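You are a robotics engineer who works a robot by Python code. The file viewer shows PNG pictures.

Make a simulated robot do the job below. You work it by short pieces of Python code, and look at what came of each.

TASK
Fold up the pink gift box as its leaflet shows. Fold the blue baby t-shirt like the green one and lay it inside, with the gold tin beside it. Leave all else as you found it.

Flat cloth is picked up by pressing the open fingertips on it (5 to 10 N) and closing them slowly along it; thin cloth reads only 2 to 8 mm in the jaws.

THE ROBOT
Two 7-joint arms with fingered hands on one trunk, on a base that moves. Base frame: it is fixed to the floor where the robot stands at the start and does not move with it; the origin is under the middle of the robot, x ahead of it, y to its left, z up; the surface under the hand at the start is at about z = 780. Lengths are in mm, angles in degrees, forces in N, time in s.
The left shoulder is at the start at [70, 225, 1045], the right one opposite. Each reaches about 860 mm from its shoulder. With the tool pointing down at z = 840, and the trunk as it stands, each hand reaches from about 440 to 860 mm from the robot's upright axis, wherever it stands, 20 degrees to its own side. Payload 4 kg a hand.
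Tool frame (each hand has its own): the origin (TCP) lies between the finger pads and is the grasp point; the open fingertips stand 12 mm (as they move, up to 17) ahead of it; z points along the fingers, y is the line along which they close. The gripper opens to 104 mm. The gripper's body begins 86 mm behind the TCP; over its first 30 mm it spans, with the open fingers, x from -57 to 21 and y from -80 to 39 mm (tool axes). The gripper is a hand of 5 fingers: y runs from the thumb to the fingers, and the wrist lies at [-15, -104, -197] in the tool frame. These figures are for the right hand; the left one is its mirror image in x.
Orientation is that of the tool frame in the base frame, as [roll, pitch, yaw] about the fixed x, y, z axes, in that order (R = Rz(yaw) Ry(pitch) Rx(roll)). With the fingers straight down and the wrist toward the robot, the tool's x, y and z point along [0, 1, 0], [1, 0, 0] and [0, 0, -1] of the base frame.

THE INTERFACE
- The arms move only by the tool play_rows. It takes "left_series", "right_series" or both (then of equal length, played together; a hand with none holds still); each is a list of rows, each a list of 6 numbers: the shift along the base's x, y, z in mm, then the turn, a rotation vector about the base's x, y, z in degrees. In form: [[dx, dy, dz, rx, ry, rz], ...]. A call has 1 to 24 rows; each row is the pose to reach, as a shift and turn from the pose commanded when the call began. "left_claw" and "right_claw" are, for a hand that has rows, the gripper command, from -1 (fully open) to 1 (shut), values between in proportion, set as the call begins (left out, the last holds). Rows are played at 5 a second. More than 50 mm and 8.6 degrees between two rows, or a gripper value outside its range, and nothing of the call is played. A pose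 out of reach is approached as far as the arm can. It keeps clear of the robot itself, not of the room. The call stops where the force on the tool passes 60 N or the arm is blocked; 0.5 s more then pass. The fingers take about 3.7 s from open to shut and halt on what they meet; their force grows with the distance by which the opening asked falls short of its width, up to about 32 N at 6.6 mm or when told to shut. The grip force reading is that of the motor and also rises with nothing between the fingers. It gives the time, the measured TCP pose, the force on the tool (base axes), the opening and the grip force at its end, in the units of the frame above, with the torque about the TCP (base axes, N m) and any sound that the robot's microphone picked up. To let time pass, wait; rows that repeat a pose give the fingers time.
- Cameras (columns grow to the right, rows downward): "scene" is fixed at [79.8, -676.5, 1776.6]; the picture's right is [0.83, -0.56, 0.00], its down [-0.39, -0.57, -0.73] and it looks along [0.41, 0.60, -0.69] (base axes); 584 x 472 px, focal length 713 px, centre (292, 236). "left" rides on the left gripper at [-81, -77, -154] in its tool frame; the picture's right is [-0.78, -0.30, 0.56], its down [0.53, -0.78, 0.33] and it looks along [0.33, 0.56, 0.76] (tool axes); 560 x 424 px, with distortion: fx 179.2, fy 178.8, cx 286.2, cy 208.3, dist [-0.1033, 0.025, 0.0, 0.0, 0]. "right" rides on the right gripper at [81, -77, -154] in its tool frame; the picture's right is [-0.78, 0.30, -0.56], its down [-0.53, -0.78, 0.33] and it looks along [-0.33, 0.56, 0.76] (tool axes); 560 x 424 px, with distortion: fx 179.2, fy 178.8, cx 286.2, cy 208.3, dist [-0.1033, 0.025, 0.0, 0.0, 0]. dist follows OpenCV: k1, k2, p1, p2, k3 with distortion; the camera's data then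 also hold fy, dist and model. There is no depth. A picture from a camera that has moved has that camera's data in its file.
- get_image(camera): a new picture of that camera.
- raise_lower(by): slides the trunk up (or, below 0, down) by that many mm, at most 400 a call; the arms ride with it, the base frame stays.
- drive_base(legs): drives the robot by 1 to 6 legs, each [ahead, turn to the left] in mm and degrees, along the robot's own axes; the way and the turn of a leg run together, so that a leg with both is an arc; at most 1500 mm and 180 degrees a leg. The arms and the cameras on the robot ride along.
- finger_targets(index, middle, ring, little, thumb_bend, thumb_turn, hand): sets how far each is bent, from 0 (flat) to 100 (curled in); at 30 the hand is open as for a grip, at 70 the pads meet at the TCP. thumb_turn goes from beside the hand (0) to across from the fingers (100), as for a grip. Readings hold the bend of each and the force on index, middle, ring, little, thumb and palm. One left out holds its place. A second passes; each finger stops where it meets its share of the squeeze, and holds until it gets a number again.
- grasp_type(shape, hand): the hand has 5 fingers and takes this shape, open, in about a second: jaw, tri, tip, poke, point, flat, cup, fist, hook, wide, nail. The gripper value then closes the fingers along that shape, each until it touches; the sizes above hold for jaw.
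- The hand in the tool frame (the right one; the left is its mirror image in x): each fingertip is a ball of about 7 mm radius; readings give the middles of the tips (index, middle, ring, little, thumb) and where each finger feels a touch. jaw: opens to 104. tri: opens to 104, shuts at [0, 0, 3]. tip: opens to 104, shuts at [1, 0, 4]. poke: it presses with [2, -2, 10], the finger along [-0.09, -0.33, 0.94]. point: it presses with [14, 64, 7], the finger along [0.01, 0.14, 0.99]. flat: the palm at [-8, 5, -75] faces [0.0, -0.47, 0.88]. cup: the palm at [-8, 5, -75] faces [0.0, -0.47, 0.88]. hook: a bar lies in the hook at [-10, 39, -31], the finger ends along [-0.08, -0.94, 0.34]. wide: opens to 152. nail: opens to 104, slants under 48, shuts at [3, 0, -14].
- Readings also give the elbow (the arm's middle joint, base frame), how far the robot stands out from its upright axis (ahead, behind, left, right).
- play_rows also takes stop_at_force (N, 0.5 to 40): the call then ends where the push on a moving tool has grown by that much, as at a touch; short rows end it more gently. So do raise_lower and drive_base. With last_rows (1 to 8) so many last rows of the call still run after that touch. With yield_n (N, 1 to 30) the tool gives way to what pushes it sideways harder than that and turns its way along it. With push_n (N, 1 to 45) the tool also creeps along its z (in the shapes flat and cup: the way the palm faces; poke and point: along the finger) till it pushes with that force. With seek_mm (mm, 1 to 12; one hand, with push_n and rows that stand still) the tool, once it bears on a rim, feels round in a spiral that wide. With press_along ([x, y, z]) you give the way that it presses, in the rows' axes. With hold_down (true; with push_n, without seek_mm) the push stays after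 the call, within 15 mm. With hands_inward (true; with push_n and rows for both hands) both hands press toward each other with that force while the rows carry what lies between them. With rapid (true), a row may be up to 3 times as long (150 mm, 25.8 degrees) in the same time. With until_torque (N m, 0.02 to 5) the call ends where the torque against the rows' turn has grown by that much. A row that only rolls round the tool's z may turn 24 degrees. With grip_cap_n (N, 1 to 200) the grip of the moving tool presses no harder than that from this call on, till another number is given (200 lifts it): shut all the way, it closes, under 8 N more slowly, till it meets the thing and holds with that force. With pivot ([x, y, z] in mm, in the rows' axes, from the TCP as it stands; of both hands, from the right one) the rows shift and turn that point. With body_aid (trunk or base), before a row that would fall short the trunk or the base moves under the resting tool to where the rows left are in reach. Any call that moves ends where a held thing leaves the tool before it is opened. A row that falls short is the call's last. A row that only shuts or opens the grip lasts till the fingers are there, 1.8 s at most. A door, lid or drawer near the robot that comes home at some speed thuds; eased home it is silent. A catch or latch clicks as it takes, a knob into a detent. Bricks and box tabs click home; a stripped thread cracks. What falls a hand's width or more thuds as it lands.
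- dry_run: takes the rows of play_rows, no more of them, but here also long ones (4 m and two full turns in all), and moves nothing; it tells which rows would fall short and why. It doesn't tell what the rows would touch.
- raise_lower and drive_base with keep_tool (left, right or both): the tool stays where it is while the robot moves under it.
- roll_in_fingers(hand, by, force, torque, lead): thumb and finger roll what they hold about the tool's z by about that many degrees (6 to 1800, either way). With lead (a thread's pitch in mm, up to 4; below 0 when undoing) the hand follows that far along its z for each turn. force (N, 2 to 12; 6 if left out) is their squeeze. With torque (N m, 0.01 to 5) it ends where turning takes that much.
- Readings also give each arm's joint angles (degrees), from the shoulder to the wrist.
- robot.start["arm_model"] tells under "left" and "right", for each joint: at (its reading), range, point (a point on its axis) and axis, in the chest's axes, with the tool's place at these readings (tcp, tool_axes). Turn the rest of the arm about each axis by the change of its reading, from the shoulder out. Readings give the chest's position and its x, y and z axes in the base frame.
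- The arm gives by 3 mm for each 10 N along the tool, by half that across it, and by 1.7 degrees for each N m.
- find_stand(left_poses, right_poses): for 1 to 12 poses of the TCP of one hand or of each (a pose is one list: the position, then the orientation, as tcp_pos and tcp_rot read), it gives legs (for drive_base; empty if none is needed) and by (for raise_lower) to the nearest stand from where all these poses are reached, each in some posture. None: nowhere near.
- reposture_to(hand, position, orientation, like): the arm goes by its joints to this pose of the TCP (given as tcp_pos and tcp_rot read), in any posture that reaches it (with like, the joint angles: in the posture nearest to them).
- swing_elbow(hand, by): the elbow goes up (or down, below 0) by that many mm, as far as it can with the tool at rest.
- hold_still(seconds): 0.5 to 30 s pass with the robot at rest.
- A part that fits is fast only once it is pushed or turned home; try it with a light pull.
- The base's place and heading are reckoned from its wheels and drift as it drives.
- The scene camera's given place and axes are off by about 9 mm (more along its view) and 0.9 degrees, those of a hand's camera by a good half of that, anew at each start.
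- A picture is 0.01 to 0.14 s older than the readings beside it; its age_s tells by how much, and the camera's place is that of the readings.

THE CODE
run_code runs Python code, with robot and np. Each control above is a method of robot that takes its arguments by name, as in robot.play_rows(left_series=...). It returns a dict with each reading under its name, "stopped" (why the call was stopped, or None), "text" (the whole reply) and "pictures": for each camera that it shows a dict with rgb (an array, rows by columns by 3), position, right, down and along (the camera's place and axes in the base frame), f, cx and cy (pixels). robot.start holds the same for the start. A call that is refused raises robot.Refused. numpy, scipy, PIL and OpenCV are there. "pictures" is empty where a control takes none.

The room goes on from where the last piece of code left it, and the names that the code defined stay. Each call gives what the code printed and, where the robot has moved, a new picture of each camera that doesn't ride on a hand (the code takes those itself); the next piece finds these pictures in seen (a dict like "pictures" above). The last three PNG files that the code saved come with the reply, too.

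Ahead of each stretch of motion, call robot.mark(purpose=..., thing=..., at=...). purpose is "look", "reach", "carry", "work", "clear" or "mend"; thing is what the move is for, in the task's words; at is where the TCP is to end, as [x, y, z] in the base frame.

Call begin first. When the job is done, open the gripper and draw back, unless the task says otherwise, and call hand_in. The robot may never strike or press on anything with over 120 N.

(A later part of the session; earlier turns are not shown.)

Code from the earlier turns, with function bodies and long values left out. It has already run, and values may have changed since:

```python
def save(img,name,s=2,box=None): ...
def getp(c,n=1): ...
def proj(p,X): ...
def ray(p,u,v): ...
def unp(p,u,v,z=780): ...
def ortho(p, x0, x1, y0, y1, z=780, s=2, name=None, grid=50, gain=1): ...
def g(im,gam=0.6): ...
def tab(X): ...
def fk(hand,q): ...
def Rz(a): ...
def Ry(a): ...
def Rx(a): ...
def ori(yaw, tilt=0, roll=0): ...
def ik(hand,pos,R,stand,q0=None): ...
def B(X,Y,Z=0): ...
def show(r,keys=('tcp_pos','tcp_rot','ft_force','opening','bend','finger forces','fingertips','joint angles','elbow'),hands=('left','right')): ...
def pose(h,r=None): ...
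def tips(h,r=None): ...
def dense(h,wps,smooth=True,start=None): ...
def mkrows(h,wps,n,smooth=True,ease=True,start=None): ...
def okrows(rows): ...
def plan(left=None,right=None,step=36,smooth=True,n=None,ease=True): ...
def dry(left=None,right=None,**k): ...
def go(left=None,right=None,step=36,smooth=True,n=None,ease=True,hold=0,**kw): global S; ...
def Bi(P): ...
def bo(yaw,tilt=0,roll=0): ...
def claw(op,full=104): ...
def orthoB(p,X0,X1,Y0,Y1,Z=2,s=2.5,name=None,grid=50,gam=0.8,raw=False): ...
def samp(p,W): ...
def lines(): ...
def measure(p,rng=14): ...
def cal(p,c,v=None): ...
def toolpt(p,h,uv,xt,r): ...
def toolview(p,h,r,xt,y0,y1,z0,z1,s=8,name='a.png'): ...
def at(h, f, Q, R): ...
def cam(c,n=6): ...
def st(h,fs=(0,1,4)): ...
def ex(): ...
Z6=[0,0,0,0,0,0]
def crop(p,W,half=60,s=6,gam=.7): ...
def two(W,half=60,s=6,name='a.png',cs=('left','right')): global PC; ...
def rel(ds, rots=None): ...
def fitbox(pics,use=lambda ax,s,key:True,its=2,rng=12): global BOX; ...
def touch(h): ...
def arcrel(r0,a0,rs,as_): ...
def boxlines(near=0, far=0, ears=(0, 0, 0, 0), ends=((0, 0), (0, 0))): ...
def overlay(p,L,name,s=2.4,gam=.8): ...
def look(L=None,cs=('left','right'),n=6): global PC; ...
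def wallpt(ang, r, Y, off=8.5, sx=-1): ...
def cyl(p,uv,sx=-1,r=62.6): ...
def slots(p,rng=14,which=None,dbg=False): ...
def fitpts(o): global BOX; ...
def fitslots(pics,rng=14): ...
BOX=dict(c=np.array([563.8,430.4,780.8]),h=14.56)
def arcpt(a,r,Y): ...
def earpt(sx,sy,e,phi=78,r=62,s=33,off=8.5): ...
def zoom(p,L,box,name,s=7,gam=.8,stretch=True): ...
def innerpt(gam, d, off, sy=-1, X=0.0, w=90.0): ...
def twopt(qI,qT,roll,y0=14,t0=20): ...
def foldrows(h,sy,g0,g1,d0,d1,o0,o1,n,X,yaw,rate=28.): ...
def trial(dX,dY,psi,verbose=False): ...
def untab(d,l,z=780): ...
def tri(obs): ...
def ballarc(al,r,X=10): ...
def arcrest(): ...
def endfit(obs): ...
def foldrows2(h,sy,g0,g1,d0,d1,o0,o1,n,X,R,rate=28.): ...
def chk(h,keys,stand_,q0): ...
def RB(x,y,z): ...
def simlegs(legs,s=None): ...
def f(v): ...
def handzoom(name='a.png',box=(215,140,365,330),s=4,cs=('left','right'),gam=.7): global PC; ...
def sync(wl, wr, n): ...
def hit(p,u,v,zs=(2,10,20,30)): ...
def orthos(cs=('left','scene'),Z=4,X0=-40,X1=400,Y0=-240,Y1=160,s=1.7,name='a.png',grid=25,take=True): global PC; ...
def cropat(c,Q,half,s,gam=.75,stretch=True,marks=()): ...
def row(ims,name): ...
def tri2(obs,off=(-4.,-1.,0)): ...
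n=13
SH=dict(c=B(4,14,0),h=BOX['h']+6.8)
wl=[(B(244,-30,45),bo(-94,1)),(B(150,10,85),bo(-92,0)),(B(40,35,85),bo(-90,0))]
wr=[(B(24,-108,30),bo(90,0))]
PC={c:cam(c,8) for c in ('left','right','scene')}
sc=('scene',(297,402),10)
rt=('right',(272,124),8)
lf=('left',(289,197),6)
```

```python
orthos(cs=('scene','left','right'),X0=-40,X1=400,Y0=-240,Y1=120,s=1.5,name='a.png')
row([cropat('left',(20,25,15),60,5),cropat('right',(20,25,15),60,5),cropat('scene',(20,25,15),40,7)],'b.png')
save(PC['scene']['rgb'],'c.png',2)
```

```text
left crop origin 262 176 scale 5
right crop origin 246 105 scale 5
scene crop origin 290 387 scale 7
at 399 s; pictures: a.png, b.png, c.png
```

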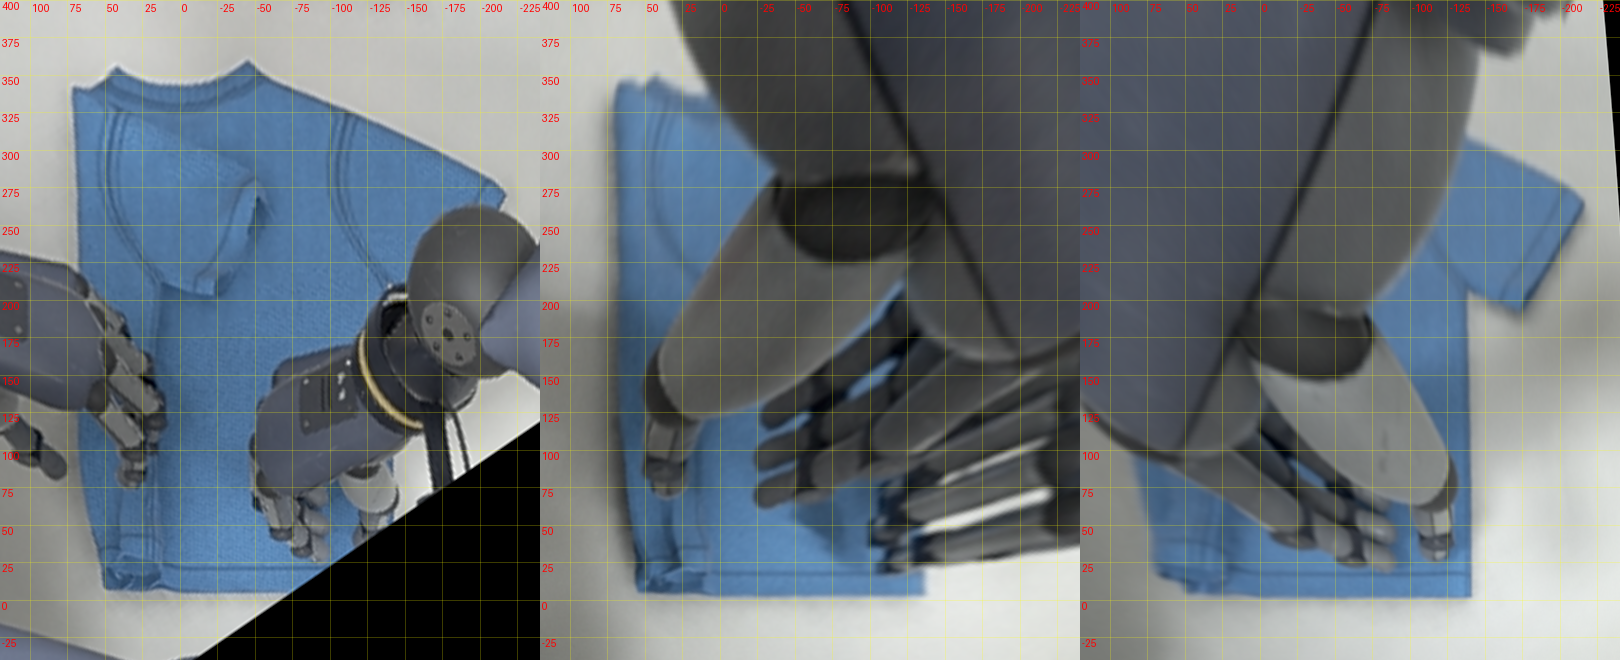

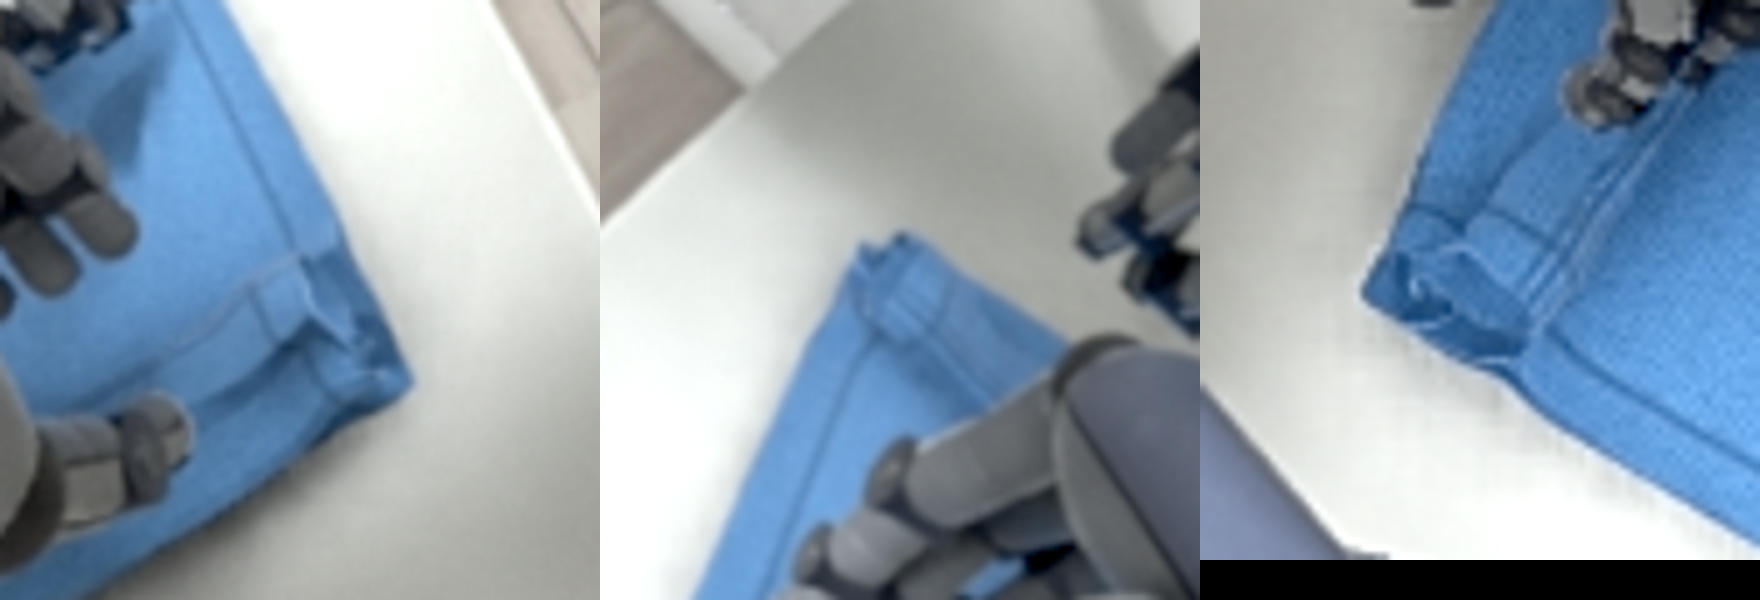

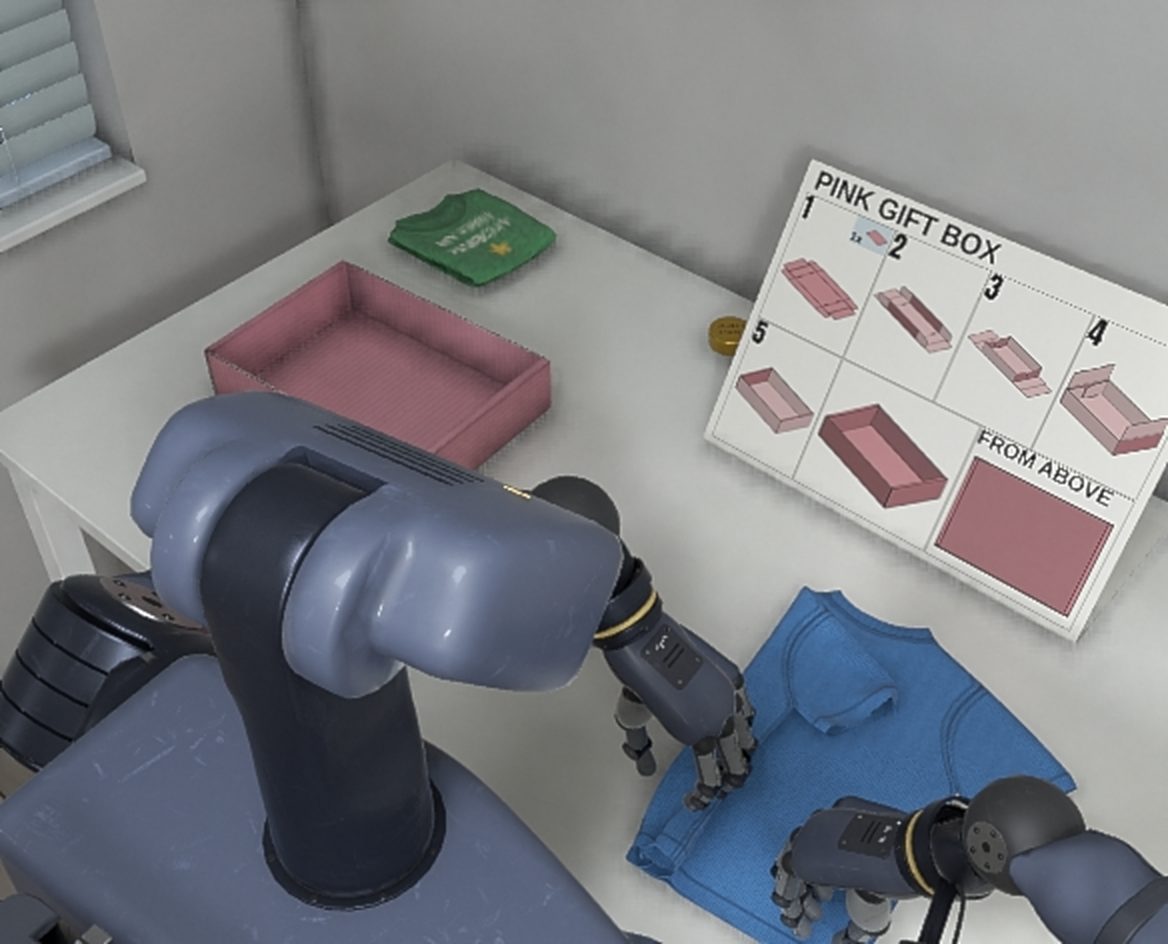

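```python
for t in (8,-8): print(t,(Rz(BOX['h']).T@bo(-90,t)).round(2)[:,2])
tl=8 if (Rz(BOX['h']).T@bo(-90,8))[1,2]>0 else -8
RL=bo(-90,tl)
robot.mark(purpose='mend',thing='blue baby t-shirt',at=B(20,13,17).round().tolist())
go(left=[(B(24,14,50),RL),(B(20,12,36),RL)],right=[(B(24,-108,18),bo(90))],n=5,left_claw=claw(19))
st('left');st('right');ex()
S=robot.play_rows(right_series=[[0]*6]*4,push_n=5,hold_down=True)
st('right');ex()
go(left=[(B(20,12,17),RL)],n=3)
st('left');st('right');ex();touch('left')
PC={c:cam(c,6) for c in ('left','right','scene')}
row([cropat('left',(20,25,15),45,6),cropat('right',(20,25,15),45,6),cropat('scene',(20,25,15),34,8)],'b.png')
```

```text
8 [ 0.   -0.14 -0.99]
-8 [-0.    0.14 -0.99]
left tcpB [19.8 11.7 36. ] tipsB [[13.6, -3.8, 30.3], [30.4, -3.6, 29.5], [19.8, 29.2, 35.8]] F_B [0.9 1.2 0.5] ff [0.1, 0.0, 0.0, 0.1, 0.0, 0.0] open 17.5
right tcpB [  24.1 -107.3   18. ] tipsB [[18.2, -93.8, 14.5], [35.3, -93.8, 13.9], [24.1, -122.4, 15.1]] F_B [ 0.   0.1 -0.6] ff [0.0, 0.0, 0.1, 0.0, 0.0, 0.0] open 13.5
  t 400.3 stopped: None | 
right tcpB [  24.1 -107.4   13. ] tipsB [[18.2, -93.9, 9.5], [35.3, -93.8, 8.9], [24.1, -122.5, 10.1]] F_B [-0.1 -1.3  5.1] ff [0.0, 0.0, 0.0, 0.0, 0.0, 0.1] open 13.8
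  t 401.3 stopped: None | 
left tcpB [20.4 11.3 17.1] tipsB [[14.4, -4.3, 11.2], [31.2, -3.9, 10.5], [20.7, 30.0, 16.1]] F_B [0.8 0.1 0.7] ff [0.1, 0.0, 0.1, 0.1, 0.1, 0.1] open 18.2
right tcpB [  23.9 -107.2   13.1] tipsB [[18.2, -94.9, 9.0], [35.2, -93.6, 9.0], [24.0, -122.3, 10.2]] F_B [-0.8 -1.4  4.8] ff [0.0, 0.0, 0.0, 0.0, 0.1, 0.0] open 14.0
  t 402.3 stopped: None | 
left crop origin 244 208 scale 6
right crop origin 269 114 scale 6
scene crop origin 296 393 scale 8
at 402 s; pictures: scene, b.png
```

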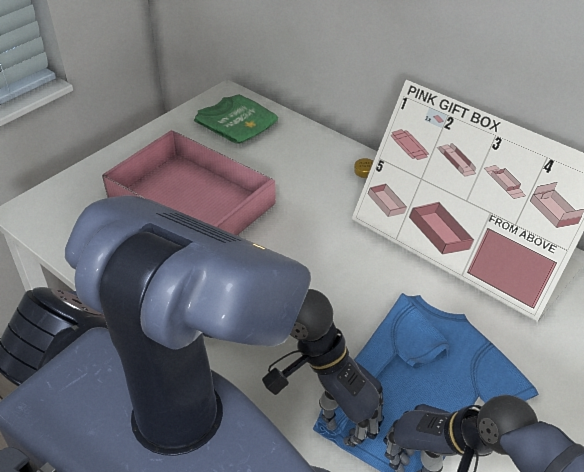

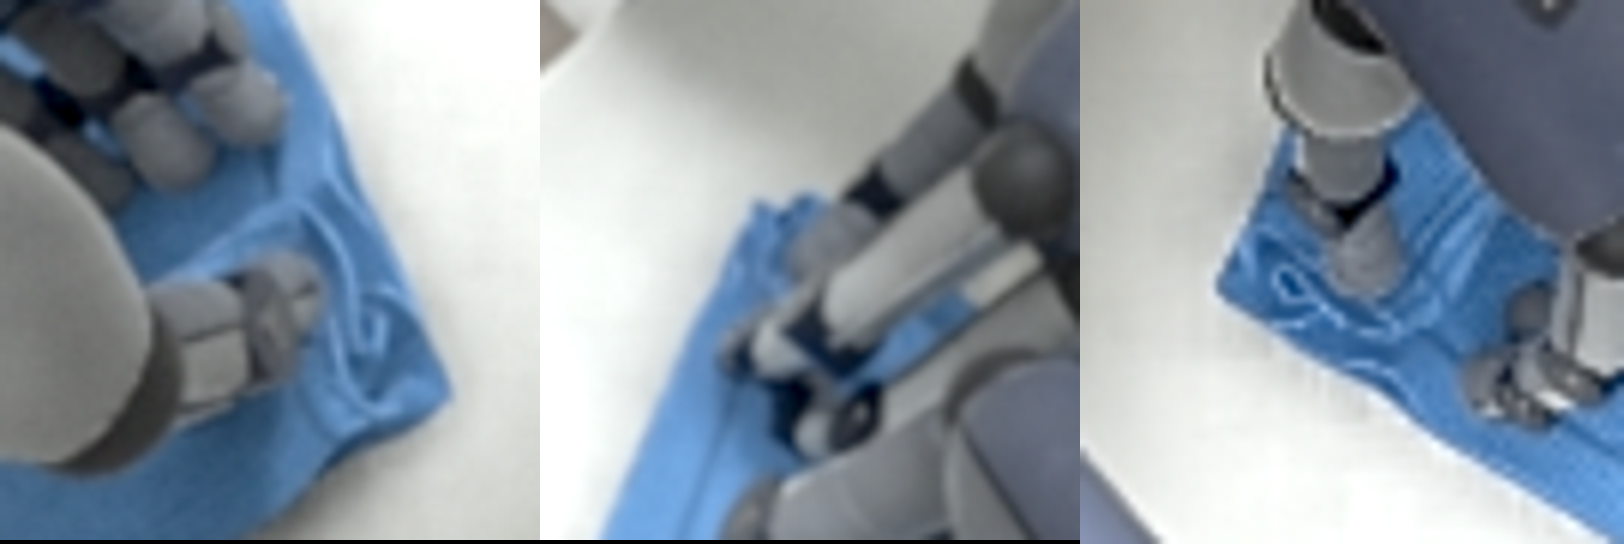

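```python
S=robot.play_rows(left_series=rel([[0,1,0],[0,2,0],[0,3,0],[0,3,0],[0,3,0],[0,3,0]]),left_claw=1,grip_cap_n=20)
st('left');ex()
go(left=[(B(24,26,36),bo(-90,-4)),(B(32,48,58),bo(-90,3))],n=6)
st('left');st('right');ex()
PC={c:cam(c,6) for c in ('left','right','scene')}
row([cropat('left',(30,45,30),68,4),cropat('right',(30,45,30),54,5),cropat('scene',(30,45,30),54,5)],'b.png')
```

```text
left tcpB [20.8 14.7 17.2] tipsB [[15.5, 10.2, 11.4], [32.5, 15.6, 13.2], [22.3, 16.1, 15.9]] F_B [ 0.5 -0.5  0.4] ff [0.0, 0.0, 0.1, 0.0, 0.0, 0.0] open 0.0
  t 404.8 stopped: None | 
left tcpB [32.1 48.1 57.8] tipsB [[25.4, 42.0, 52.8], [43.1, 45.3, 53.9], [33.7, 52.1, 54.4]] F_B [-0.3  0.  -1.3] ff [0.0, 0.0, 0.0, 0.0, 0.1, 0.0] open 0.0
right tcpB [  24.4 -106.9   13.1] tipsB [[18.2, -94.0, 9.2], [35.8, -92.9, 9.5], [24.4, -122.0, 10.2]] F_B [-1.1 -0.6  4.4] ff [0.1, 0.0, 0.0, 0.0, 0.1, 0.0] open 14.2
  t 406.5 stopped: None | 
left crop origin 230 175 scale 4
right crop origin 275 96 scale 5
scene crop origin 269 357 scale 5
at 407 s; pictures: scene, b.png
```

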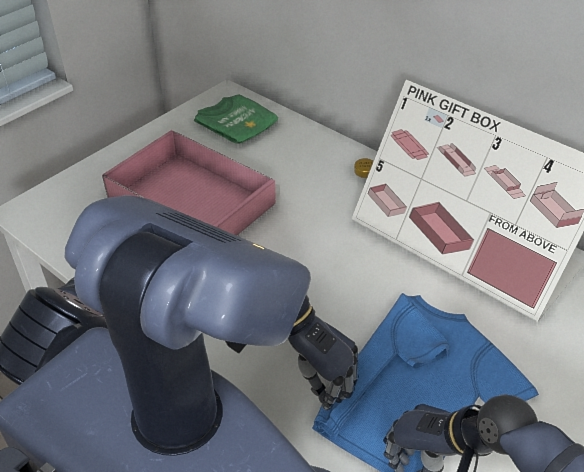

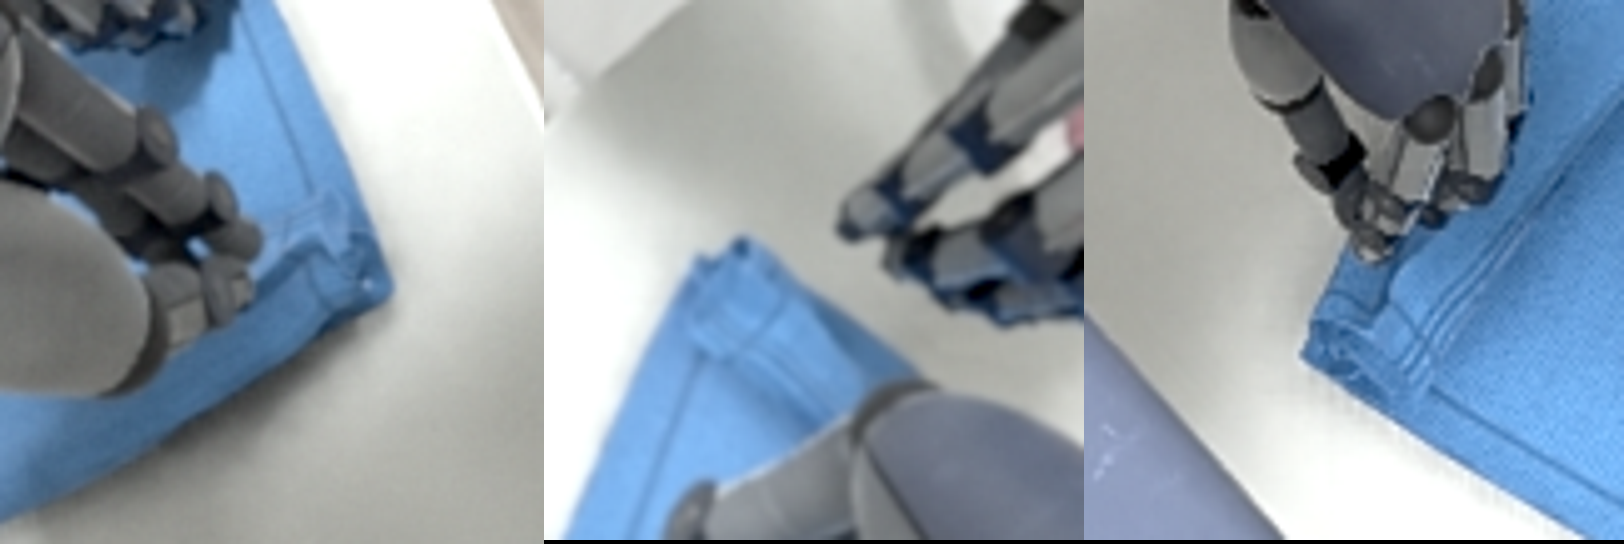

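```python
robot.mark(purpose='mend',thing='blue baby t-shirt',at=B(20,31,17).round().tolist())
go(left=[(B(24,22,46),RL),(B(20,14,34),RL),(B(20,13,16.5),RL)],n=7,left_claw=claw(21))
st('left');ex()
PC={c:cam(c,4) for c in ('left','scene')}
i1=[cropat('left',(20,25,15),45,6),cropat('scene',(20,25,15),34,8)]
row(i1,'b.png')
```

```text
left tcpB [19.3 12.8 16.7] tipsB [[13.7, -3.5, 9.9], [30.7, -3.4, 10.5], [19.1, 30.6, 16.1]] F_B [0.3 1.1 2.2] ff [0.0, 0.1, 0.1, 0.1, 0.0, 0.0] open 19.8
  t 408.7 stopped: None | 
left crop origin 242 207 scale 6
scene crop origin 296 393 scale 8
at 409 s; pictures: scene, b.png
```

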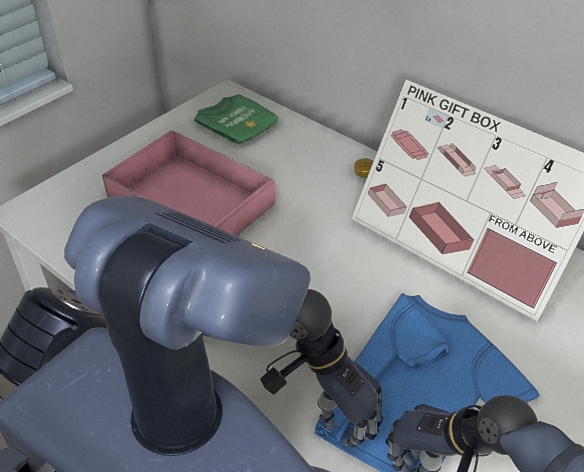

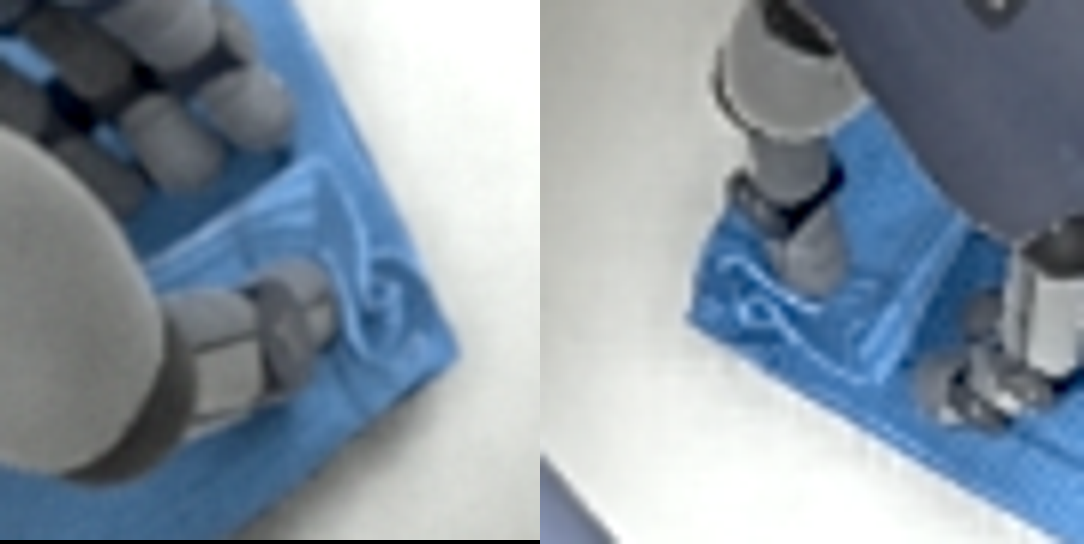

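```python
S=robot.play_rows(left_series=rel([[0,5,0],[0,9,0],[0,12,-.5],[0,14.5,-1],[0,16,-1],[0,17,-1],[0,17,-1]]),left_claw=1,grip_cap_n=20)
st('left');ex()
PC={c:cam(c,4) for c in ('left','scene')}
i1=[cropat('left',(20,30,15),45,6),cropat('scene',(20,30,15),34,8)]
go(left=[(B(24,36,34),bo(-90,-4)),(B(32,52,56),bo(-90,3))],n=6)
st('left');st('right');ex()
PC={c:cam(c,6) for c in ('left','right','scene')}
row(i1,'a.png')
row([cropat('left',(30,45,30),68,4),cropat('right',(30,45,30),54,5),cropat('scene',(30,45,30),54,5)],'b.png')
```

```text
left tcpB [18.8 30.  15.8] tipsB [[14.0, 26.4, 11.2], [30.7, 28.7, 12.0], [20.1, 37.8, 13.2]] F_B [ 0.1 -1.   0.9] ff [0.0, 0.0, 0.0, 0.0, 0.0, 0.1] open 0.0
  t 410.2 stopped: None | 
left crop origin 237 196 scale 6
scene crop origin 294 391 scale 8
left tcpB [32.4 52.2 56.2] tipsB [[25.5, 47.7, 51.3], [44.1, 49.8, 52.2], [32.3, 59.5, 53.2]] F_B [-0.7  0.7 -1.1] ff [0.0, 0.0, 0.0, 0.0, 0.0, 0.1] open 0.0
right tcpB [  24.4 -107.6   12.5] tipsB [[18.4, -100.3, 8.1], [35.4, -99.0, 9.0], [23.9, -117.7, 11.2]] F_B [-0.8 -1.6  4.6] ff [0.0, 0.0, 0.0, 0.1, 0.0, 0.0] open 6.5
  t 412.0 stopped: None | 
left crop origin 228 172 scale 4
right crop origin 275 95 scale 5
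scene crop origin 269 357 scale 5
at 412 s; pictures: scene, a.png, b.png
```

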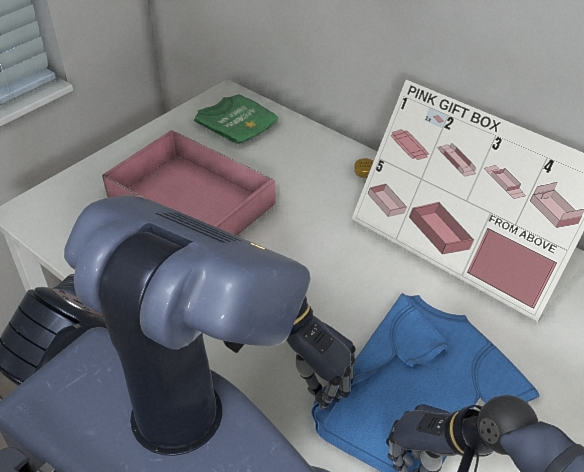

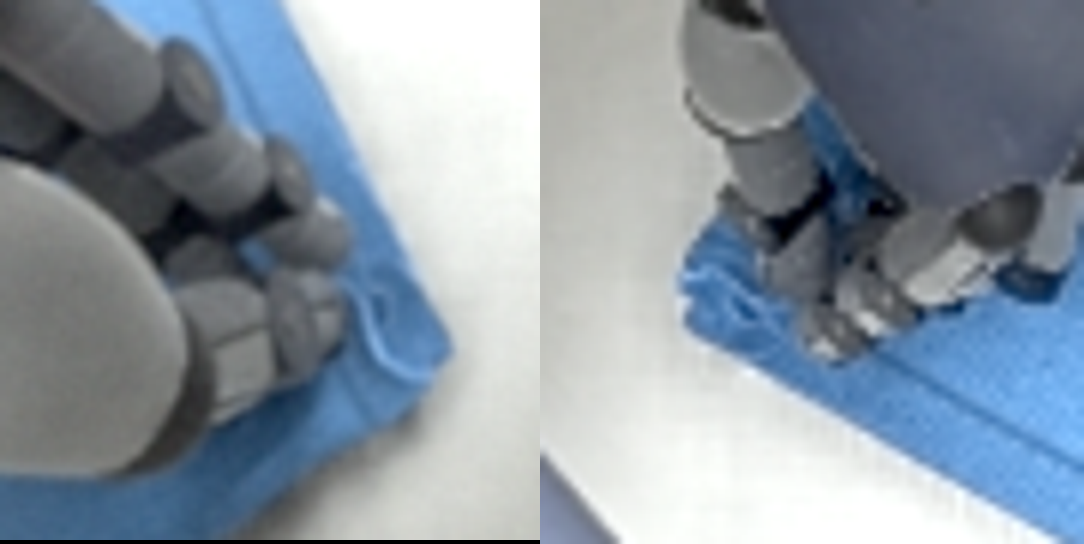

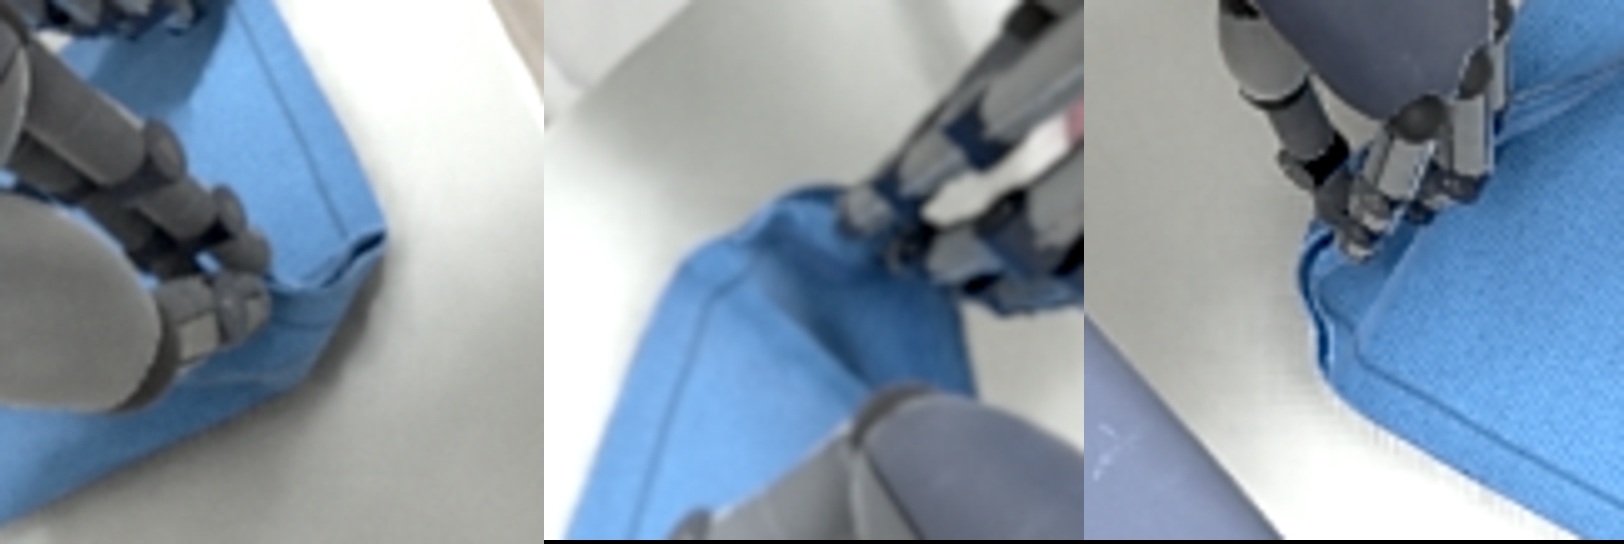

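```python
go(left=[(B(36,70,54),bo(-90,8)),(B(36,84,46),bo(-90,8))],n=5)
st('left');st('right');ex()
orthos(cs=('scene','left'),X0=-40,X1=400,Y0=-240,Y1=140,s=1.7,name='a.png')
PC['right']=cam('right',4)
row([cropat('left',(30,65,25),68,4),cropat('right',(30,65,25),54,5),cropat('scene',(30,65,25),54,5)],'b.png')
```

```text
left tcpB [36.2 84.3 45.5] tipsB [[29.3, 79.4, 41.1], [47.9, 81.5, 41.7], [36.0, 91.3, 41.9]] F_B [-0.2 -0.6  0.2] ff [0.0, 0.0, 0.0, 0.1, 0.1, 0.0] open 0.0
right tcpB [  24.4 -107.6   12.5] tipsB [[18.4, -100.3, 8.1], [35.4, -99.0, 9.0], [23.9, -117.7, 11.2]] F_B [-0.8 -1.7  4.6] ff [0.1, 0.1, 0.0, 0.0, 0.0, 0.0] open 6.5
  t 413.4 stopped: None | 
left crop origin 226 162 scale 4
right crop origin 274 89 scale 5
scene crop origin 259 352 scale 5
at 413 s; pictures: scene, a.png, b.png
```

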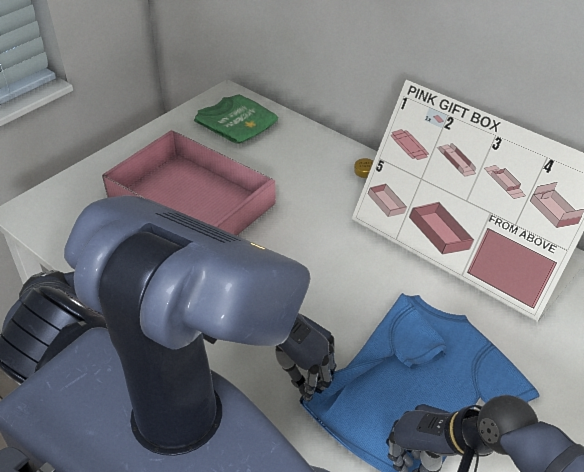

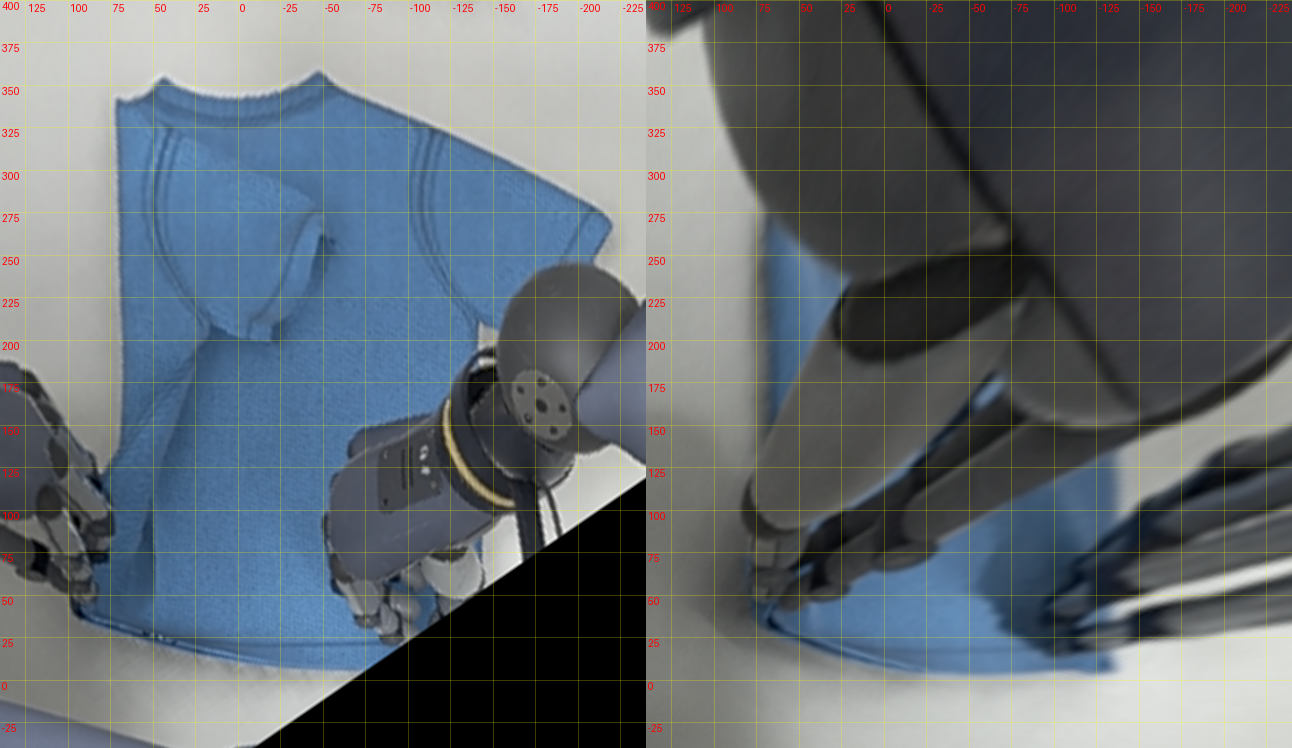

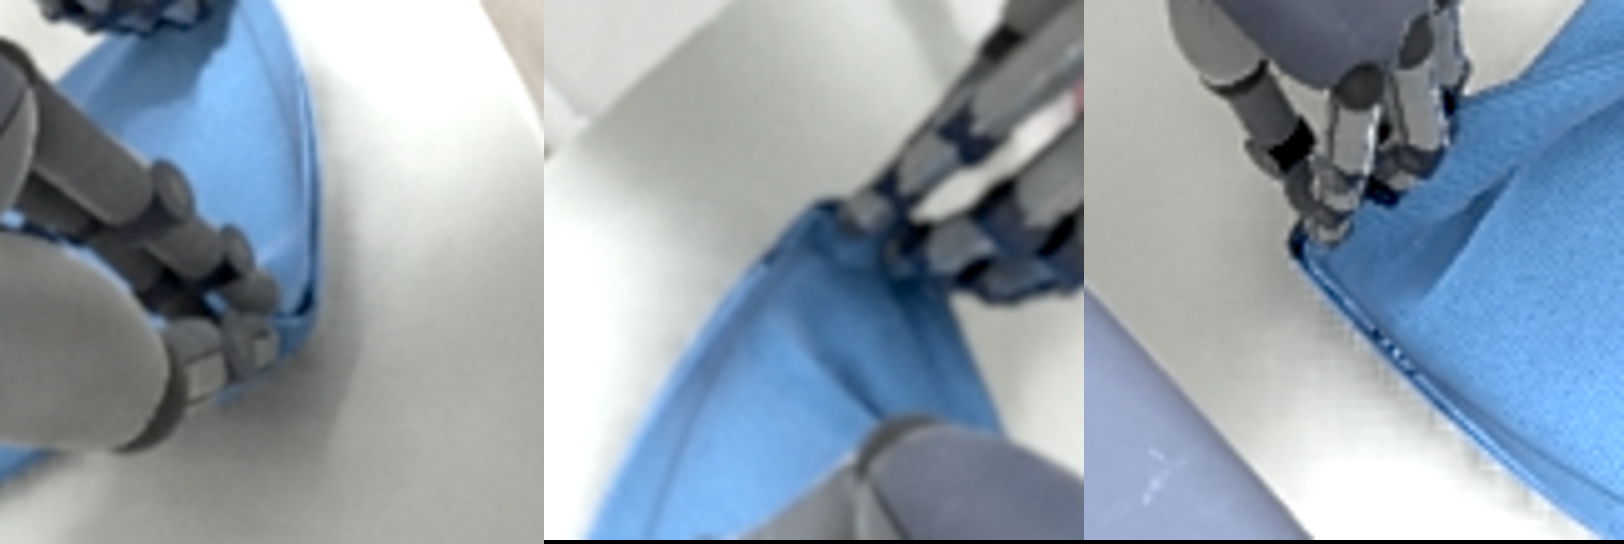

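```python
go(left=[(B(28,86,32),bo(-90,4)),(B(23,80,24),bo(-90,-3))],n=4)
S=robot.play_rows(right_series=rel([[0,0,0],[0,0,2],[0,0,12],[5,-4,32]]),right_claw=claw(16))
st('left');st('right');ex()
robot.mark(purpose='work',thing='blue baby t-shirt',at=B(19,48,18).round().tolist())
S=robot.play_rows(**sync([(B(20,66,24),bo(-90,-10)),(B(19,55,21),bo(-90,-16)),(B(19,48,18),bo(-90,-18))],[(B(80,-135,62),bo(90)),(B(170,-165,70),bo(90)),(B(250,-182,60),bo(90))],9),right_claw=claw(30))
st('left');st('right');ex()
orthos(cs=('scene','left'),X0=-40,X1=400,Y0=-240,Y1=140,s=1.7,name='a.png')
PC['right']=cam('right',4)
row([cropat('left',(20,45,15),54,5),cropat('scene',(20,45,15),38,7)],'b.png')
```

```text
left tcpB [23.6 79.7 24. ] tipsB [[16.7, 75.8, 18.7], [35.3, 77.7, 19.8], [23.5, 87.3, 21.8]] F_B [-0.   1.3 -0.7] ff [0.0, 0.0, 0.1, 0.0, 0.0, 0.1] open 0.0
right tcpB [  28.7 -112.2   42.4] tipsB [[22.5, -97.2, 39.0], [39.7, -97.2, 39.0], [28.9, -127.2, 39.3]] F_B [ 0.2 -0.6 -1.4] ff [0.1, 0.1, 0.0, 0.0, 0.1, 0.1] open 12.2
  t 416.6 stopped: None | 
left tcpB [18.5 47.8 18.2] tipsB [[11.6, 45.3, 12.1], [30.2, 47.0, 13.6], [18.4, 55.7, 18.0]] F_B [0.8 1.5 0.1] ff [0.0, 0.0, 0.1, 0.0, 0.1, 0.0] open 0.0
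right tcpB [ 250.3 -181.4   59.4] tipsB [[243.6, -158.9, 55.3], [261.9, -159.6, 55.6], [249.2, -204.3, 56.6]] F_B [-1.5 -0.7 -0.5] ff [0.0, 0.0, 0.0, 0.0, 0.0, 0.0] open 27.2
  t 418.9 stopped: None | 
left crop origin 228 185 scale 5
scene crop origin 282 383 scale 7
at 419 s; pictures: scene, a.png, b.png
```

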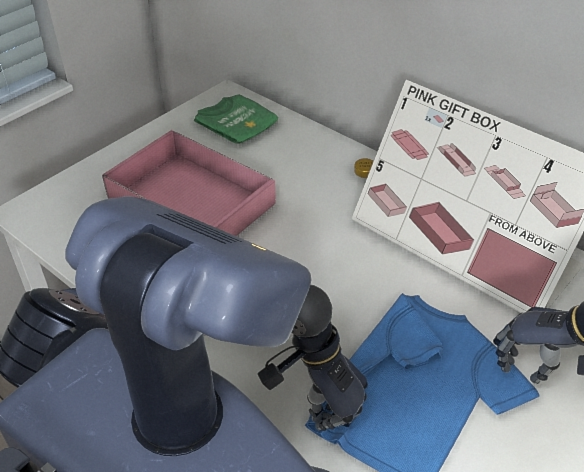

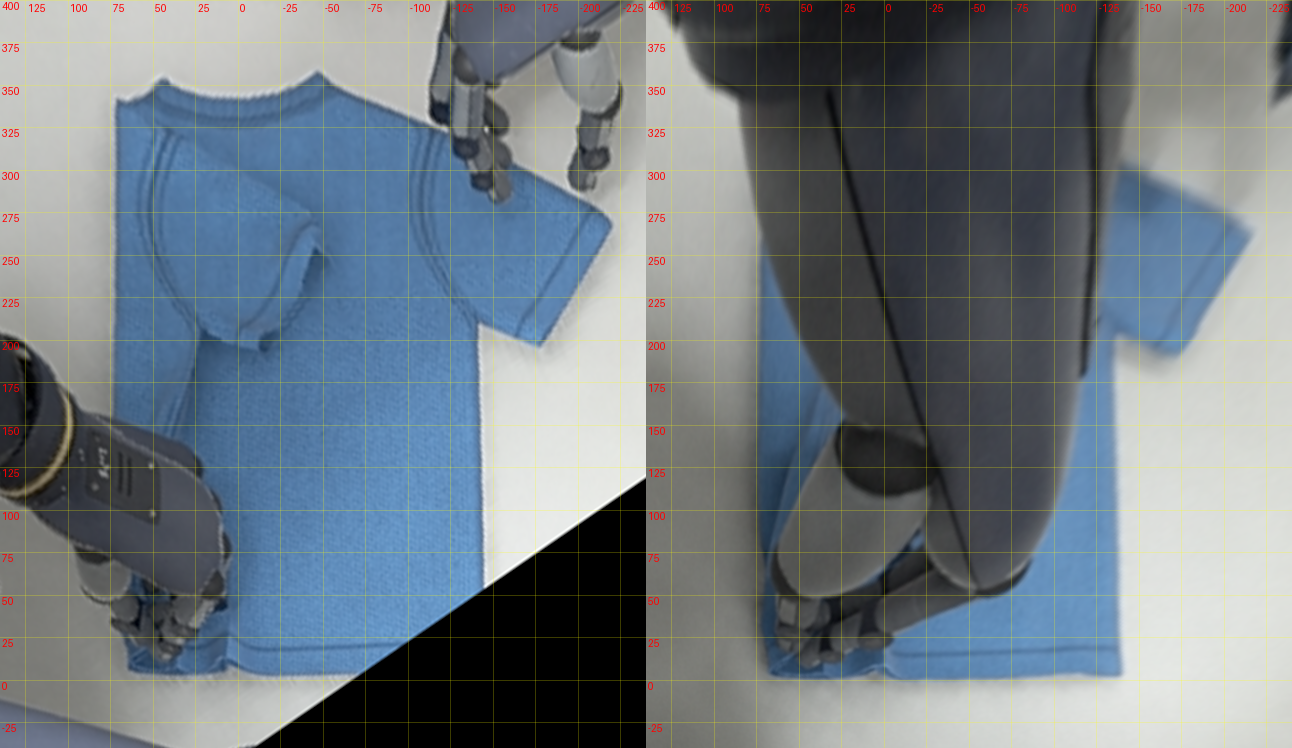

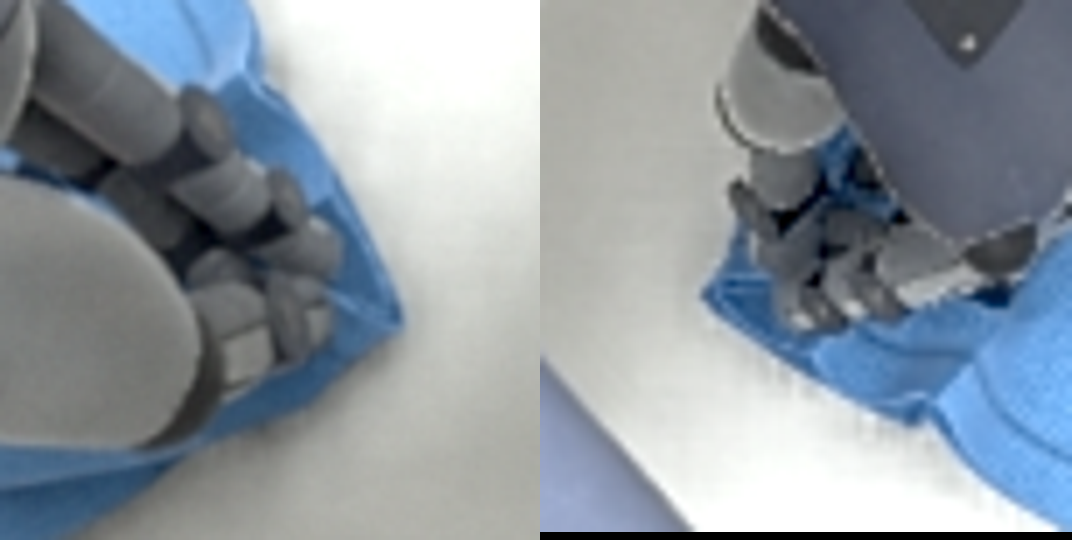

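```python
go(left=[(B(19,42,20),bo(-90,-12)),(B(19,34,21),bo(-90,-6)),(B(19,28,21),bo(-90,-2))],n=7,ease=False,left_claw=claw(30))
st('left');ex()
PC={c:cam(c,5) for c in ('left','scene')}
row([cropat('left',(20,35,15),54,5),cropat('scene',(20,35,15),38,7)],'b.png')
```

```text
left tcpB [19.1 28.8 21. ] tipsB [[12.5, 7.0, 16.2], [30.0, 7.1, 16.3], [17.6, 51.9, 18.6]] F_B [ 0.3  2.1 -0.5] ff [0.0, 0.0, 0.1, 0.1, 0.0, 0.0] open 27.8
  t 420.6 stopped: None | 
left crop origin 233 193 scale 5
scene crop origin 287 386 scale 7
at 421 s; pictures: scene, b.png
```

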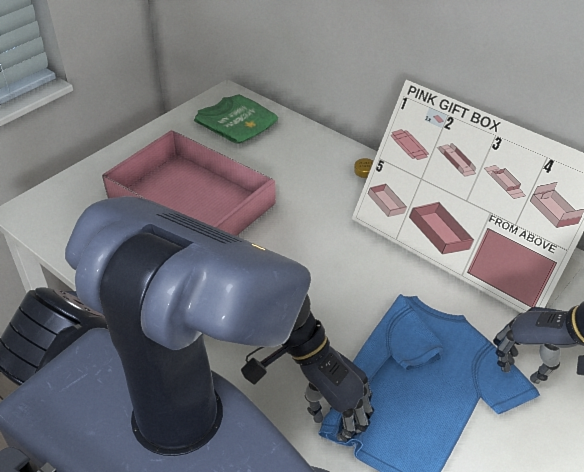

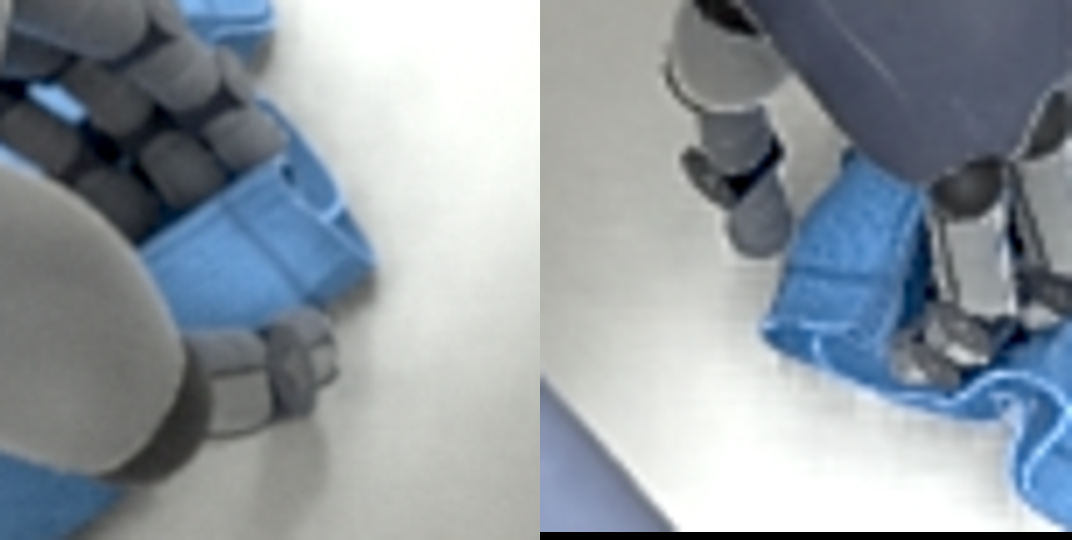

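```python
orthos(cs=('scene','left'),X0=-40,X1=400,Y0=-240,Y1=140,s=1.7,name='a.png')
orthos(cs=('scene','left'),X0=-30,X1=130,Y0=-110,Y1=110,s=3.5,name='b.png',take=False)
```

```text
at 421 s; pictures: a.png, b.png
```

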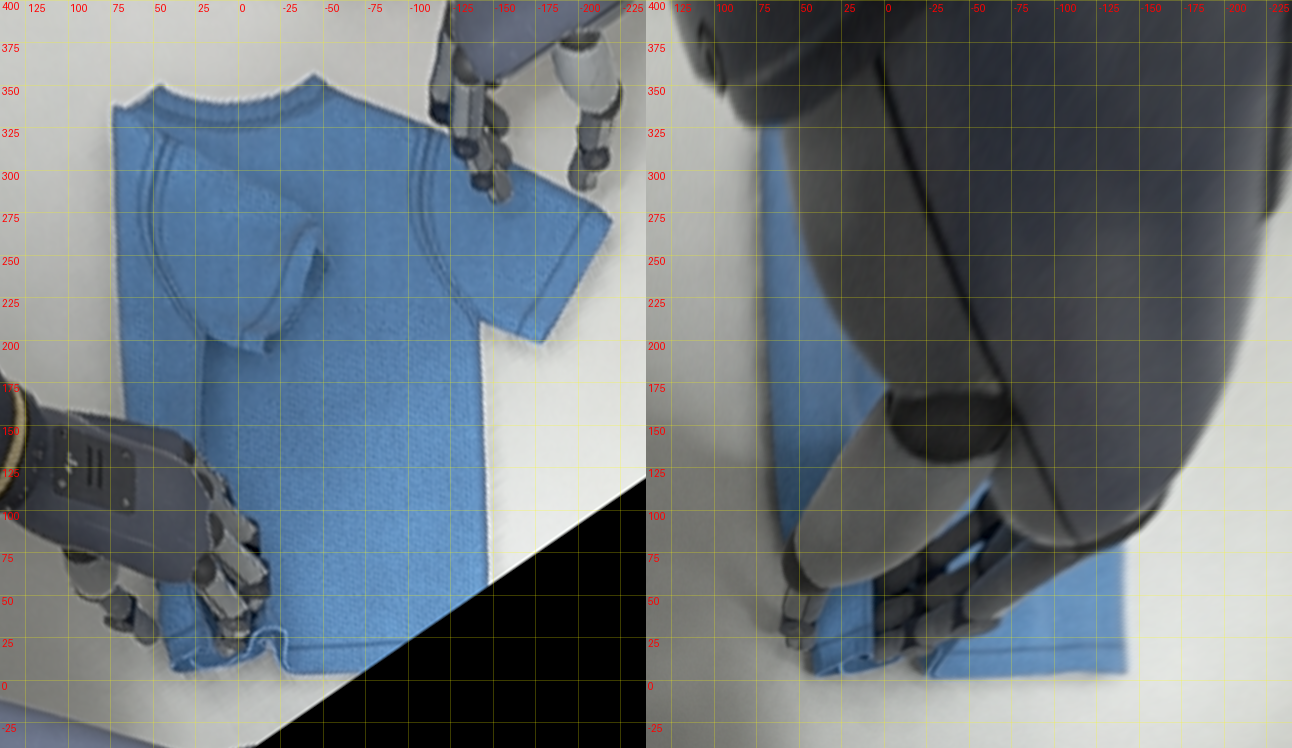

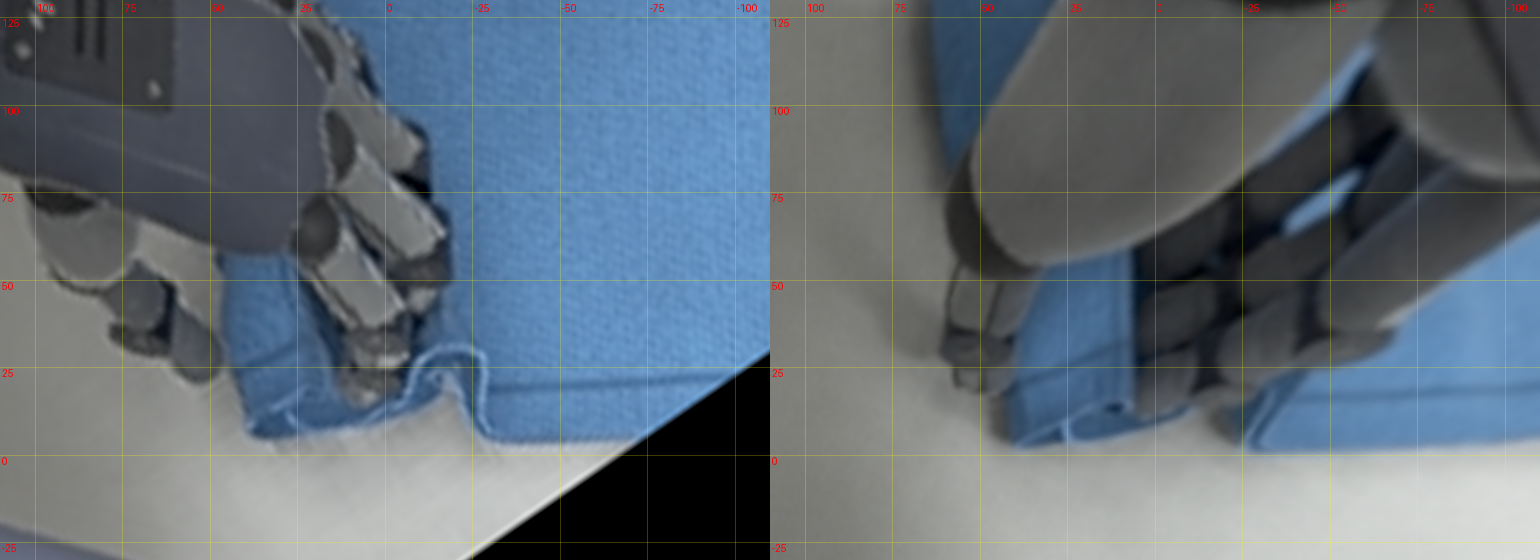

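```python
robot.mark(purpose='mend',thing='blue baby t-shirt',at=B(28,78,48).round().tolist())
def tipI(op): return np.array([-5.7,op/2+7.5,3.2])
go(left=[at('left',tipI(29),(13,5,18),bo(-90,-20))],n=3)
go(left=[at('left',tipI(15),(13,4,16),bo(-90,-18)),at('left',tipI(15),(13,3,12),bo(-90,-8))],n=5,left_claw=claw(16))
st('left');ex()
PC={c:cam(c,4) for c in ('left','scene')}
row([cropat('left',(20,20,15),45,6),cropat('scene',(20,20,15),34,8)],'b.png')
```

```text
left tcpB [18.8 17.5 17. ] tipsB [[13.0, 3.1, 12.1], [29.5, 3.2, 11.1], [19.2, 33.9, 16.3]] F_B [ 0.5 -0.5  1.4] ff [0.0, 0.0, 0.1, 0.1, 0.0, 0.0] open 15.5
  t 422.9 stopped: None | 
left crop origin 239 199 scale 6
scene crop origin 299 395 scale 8
at 423 s; pictures: scene, b.png
```

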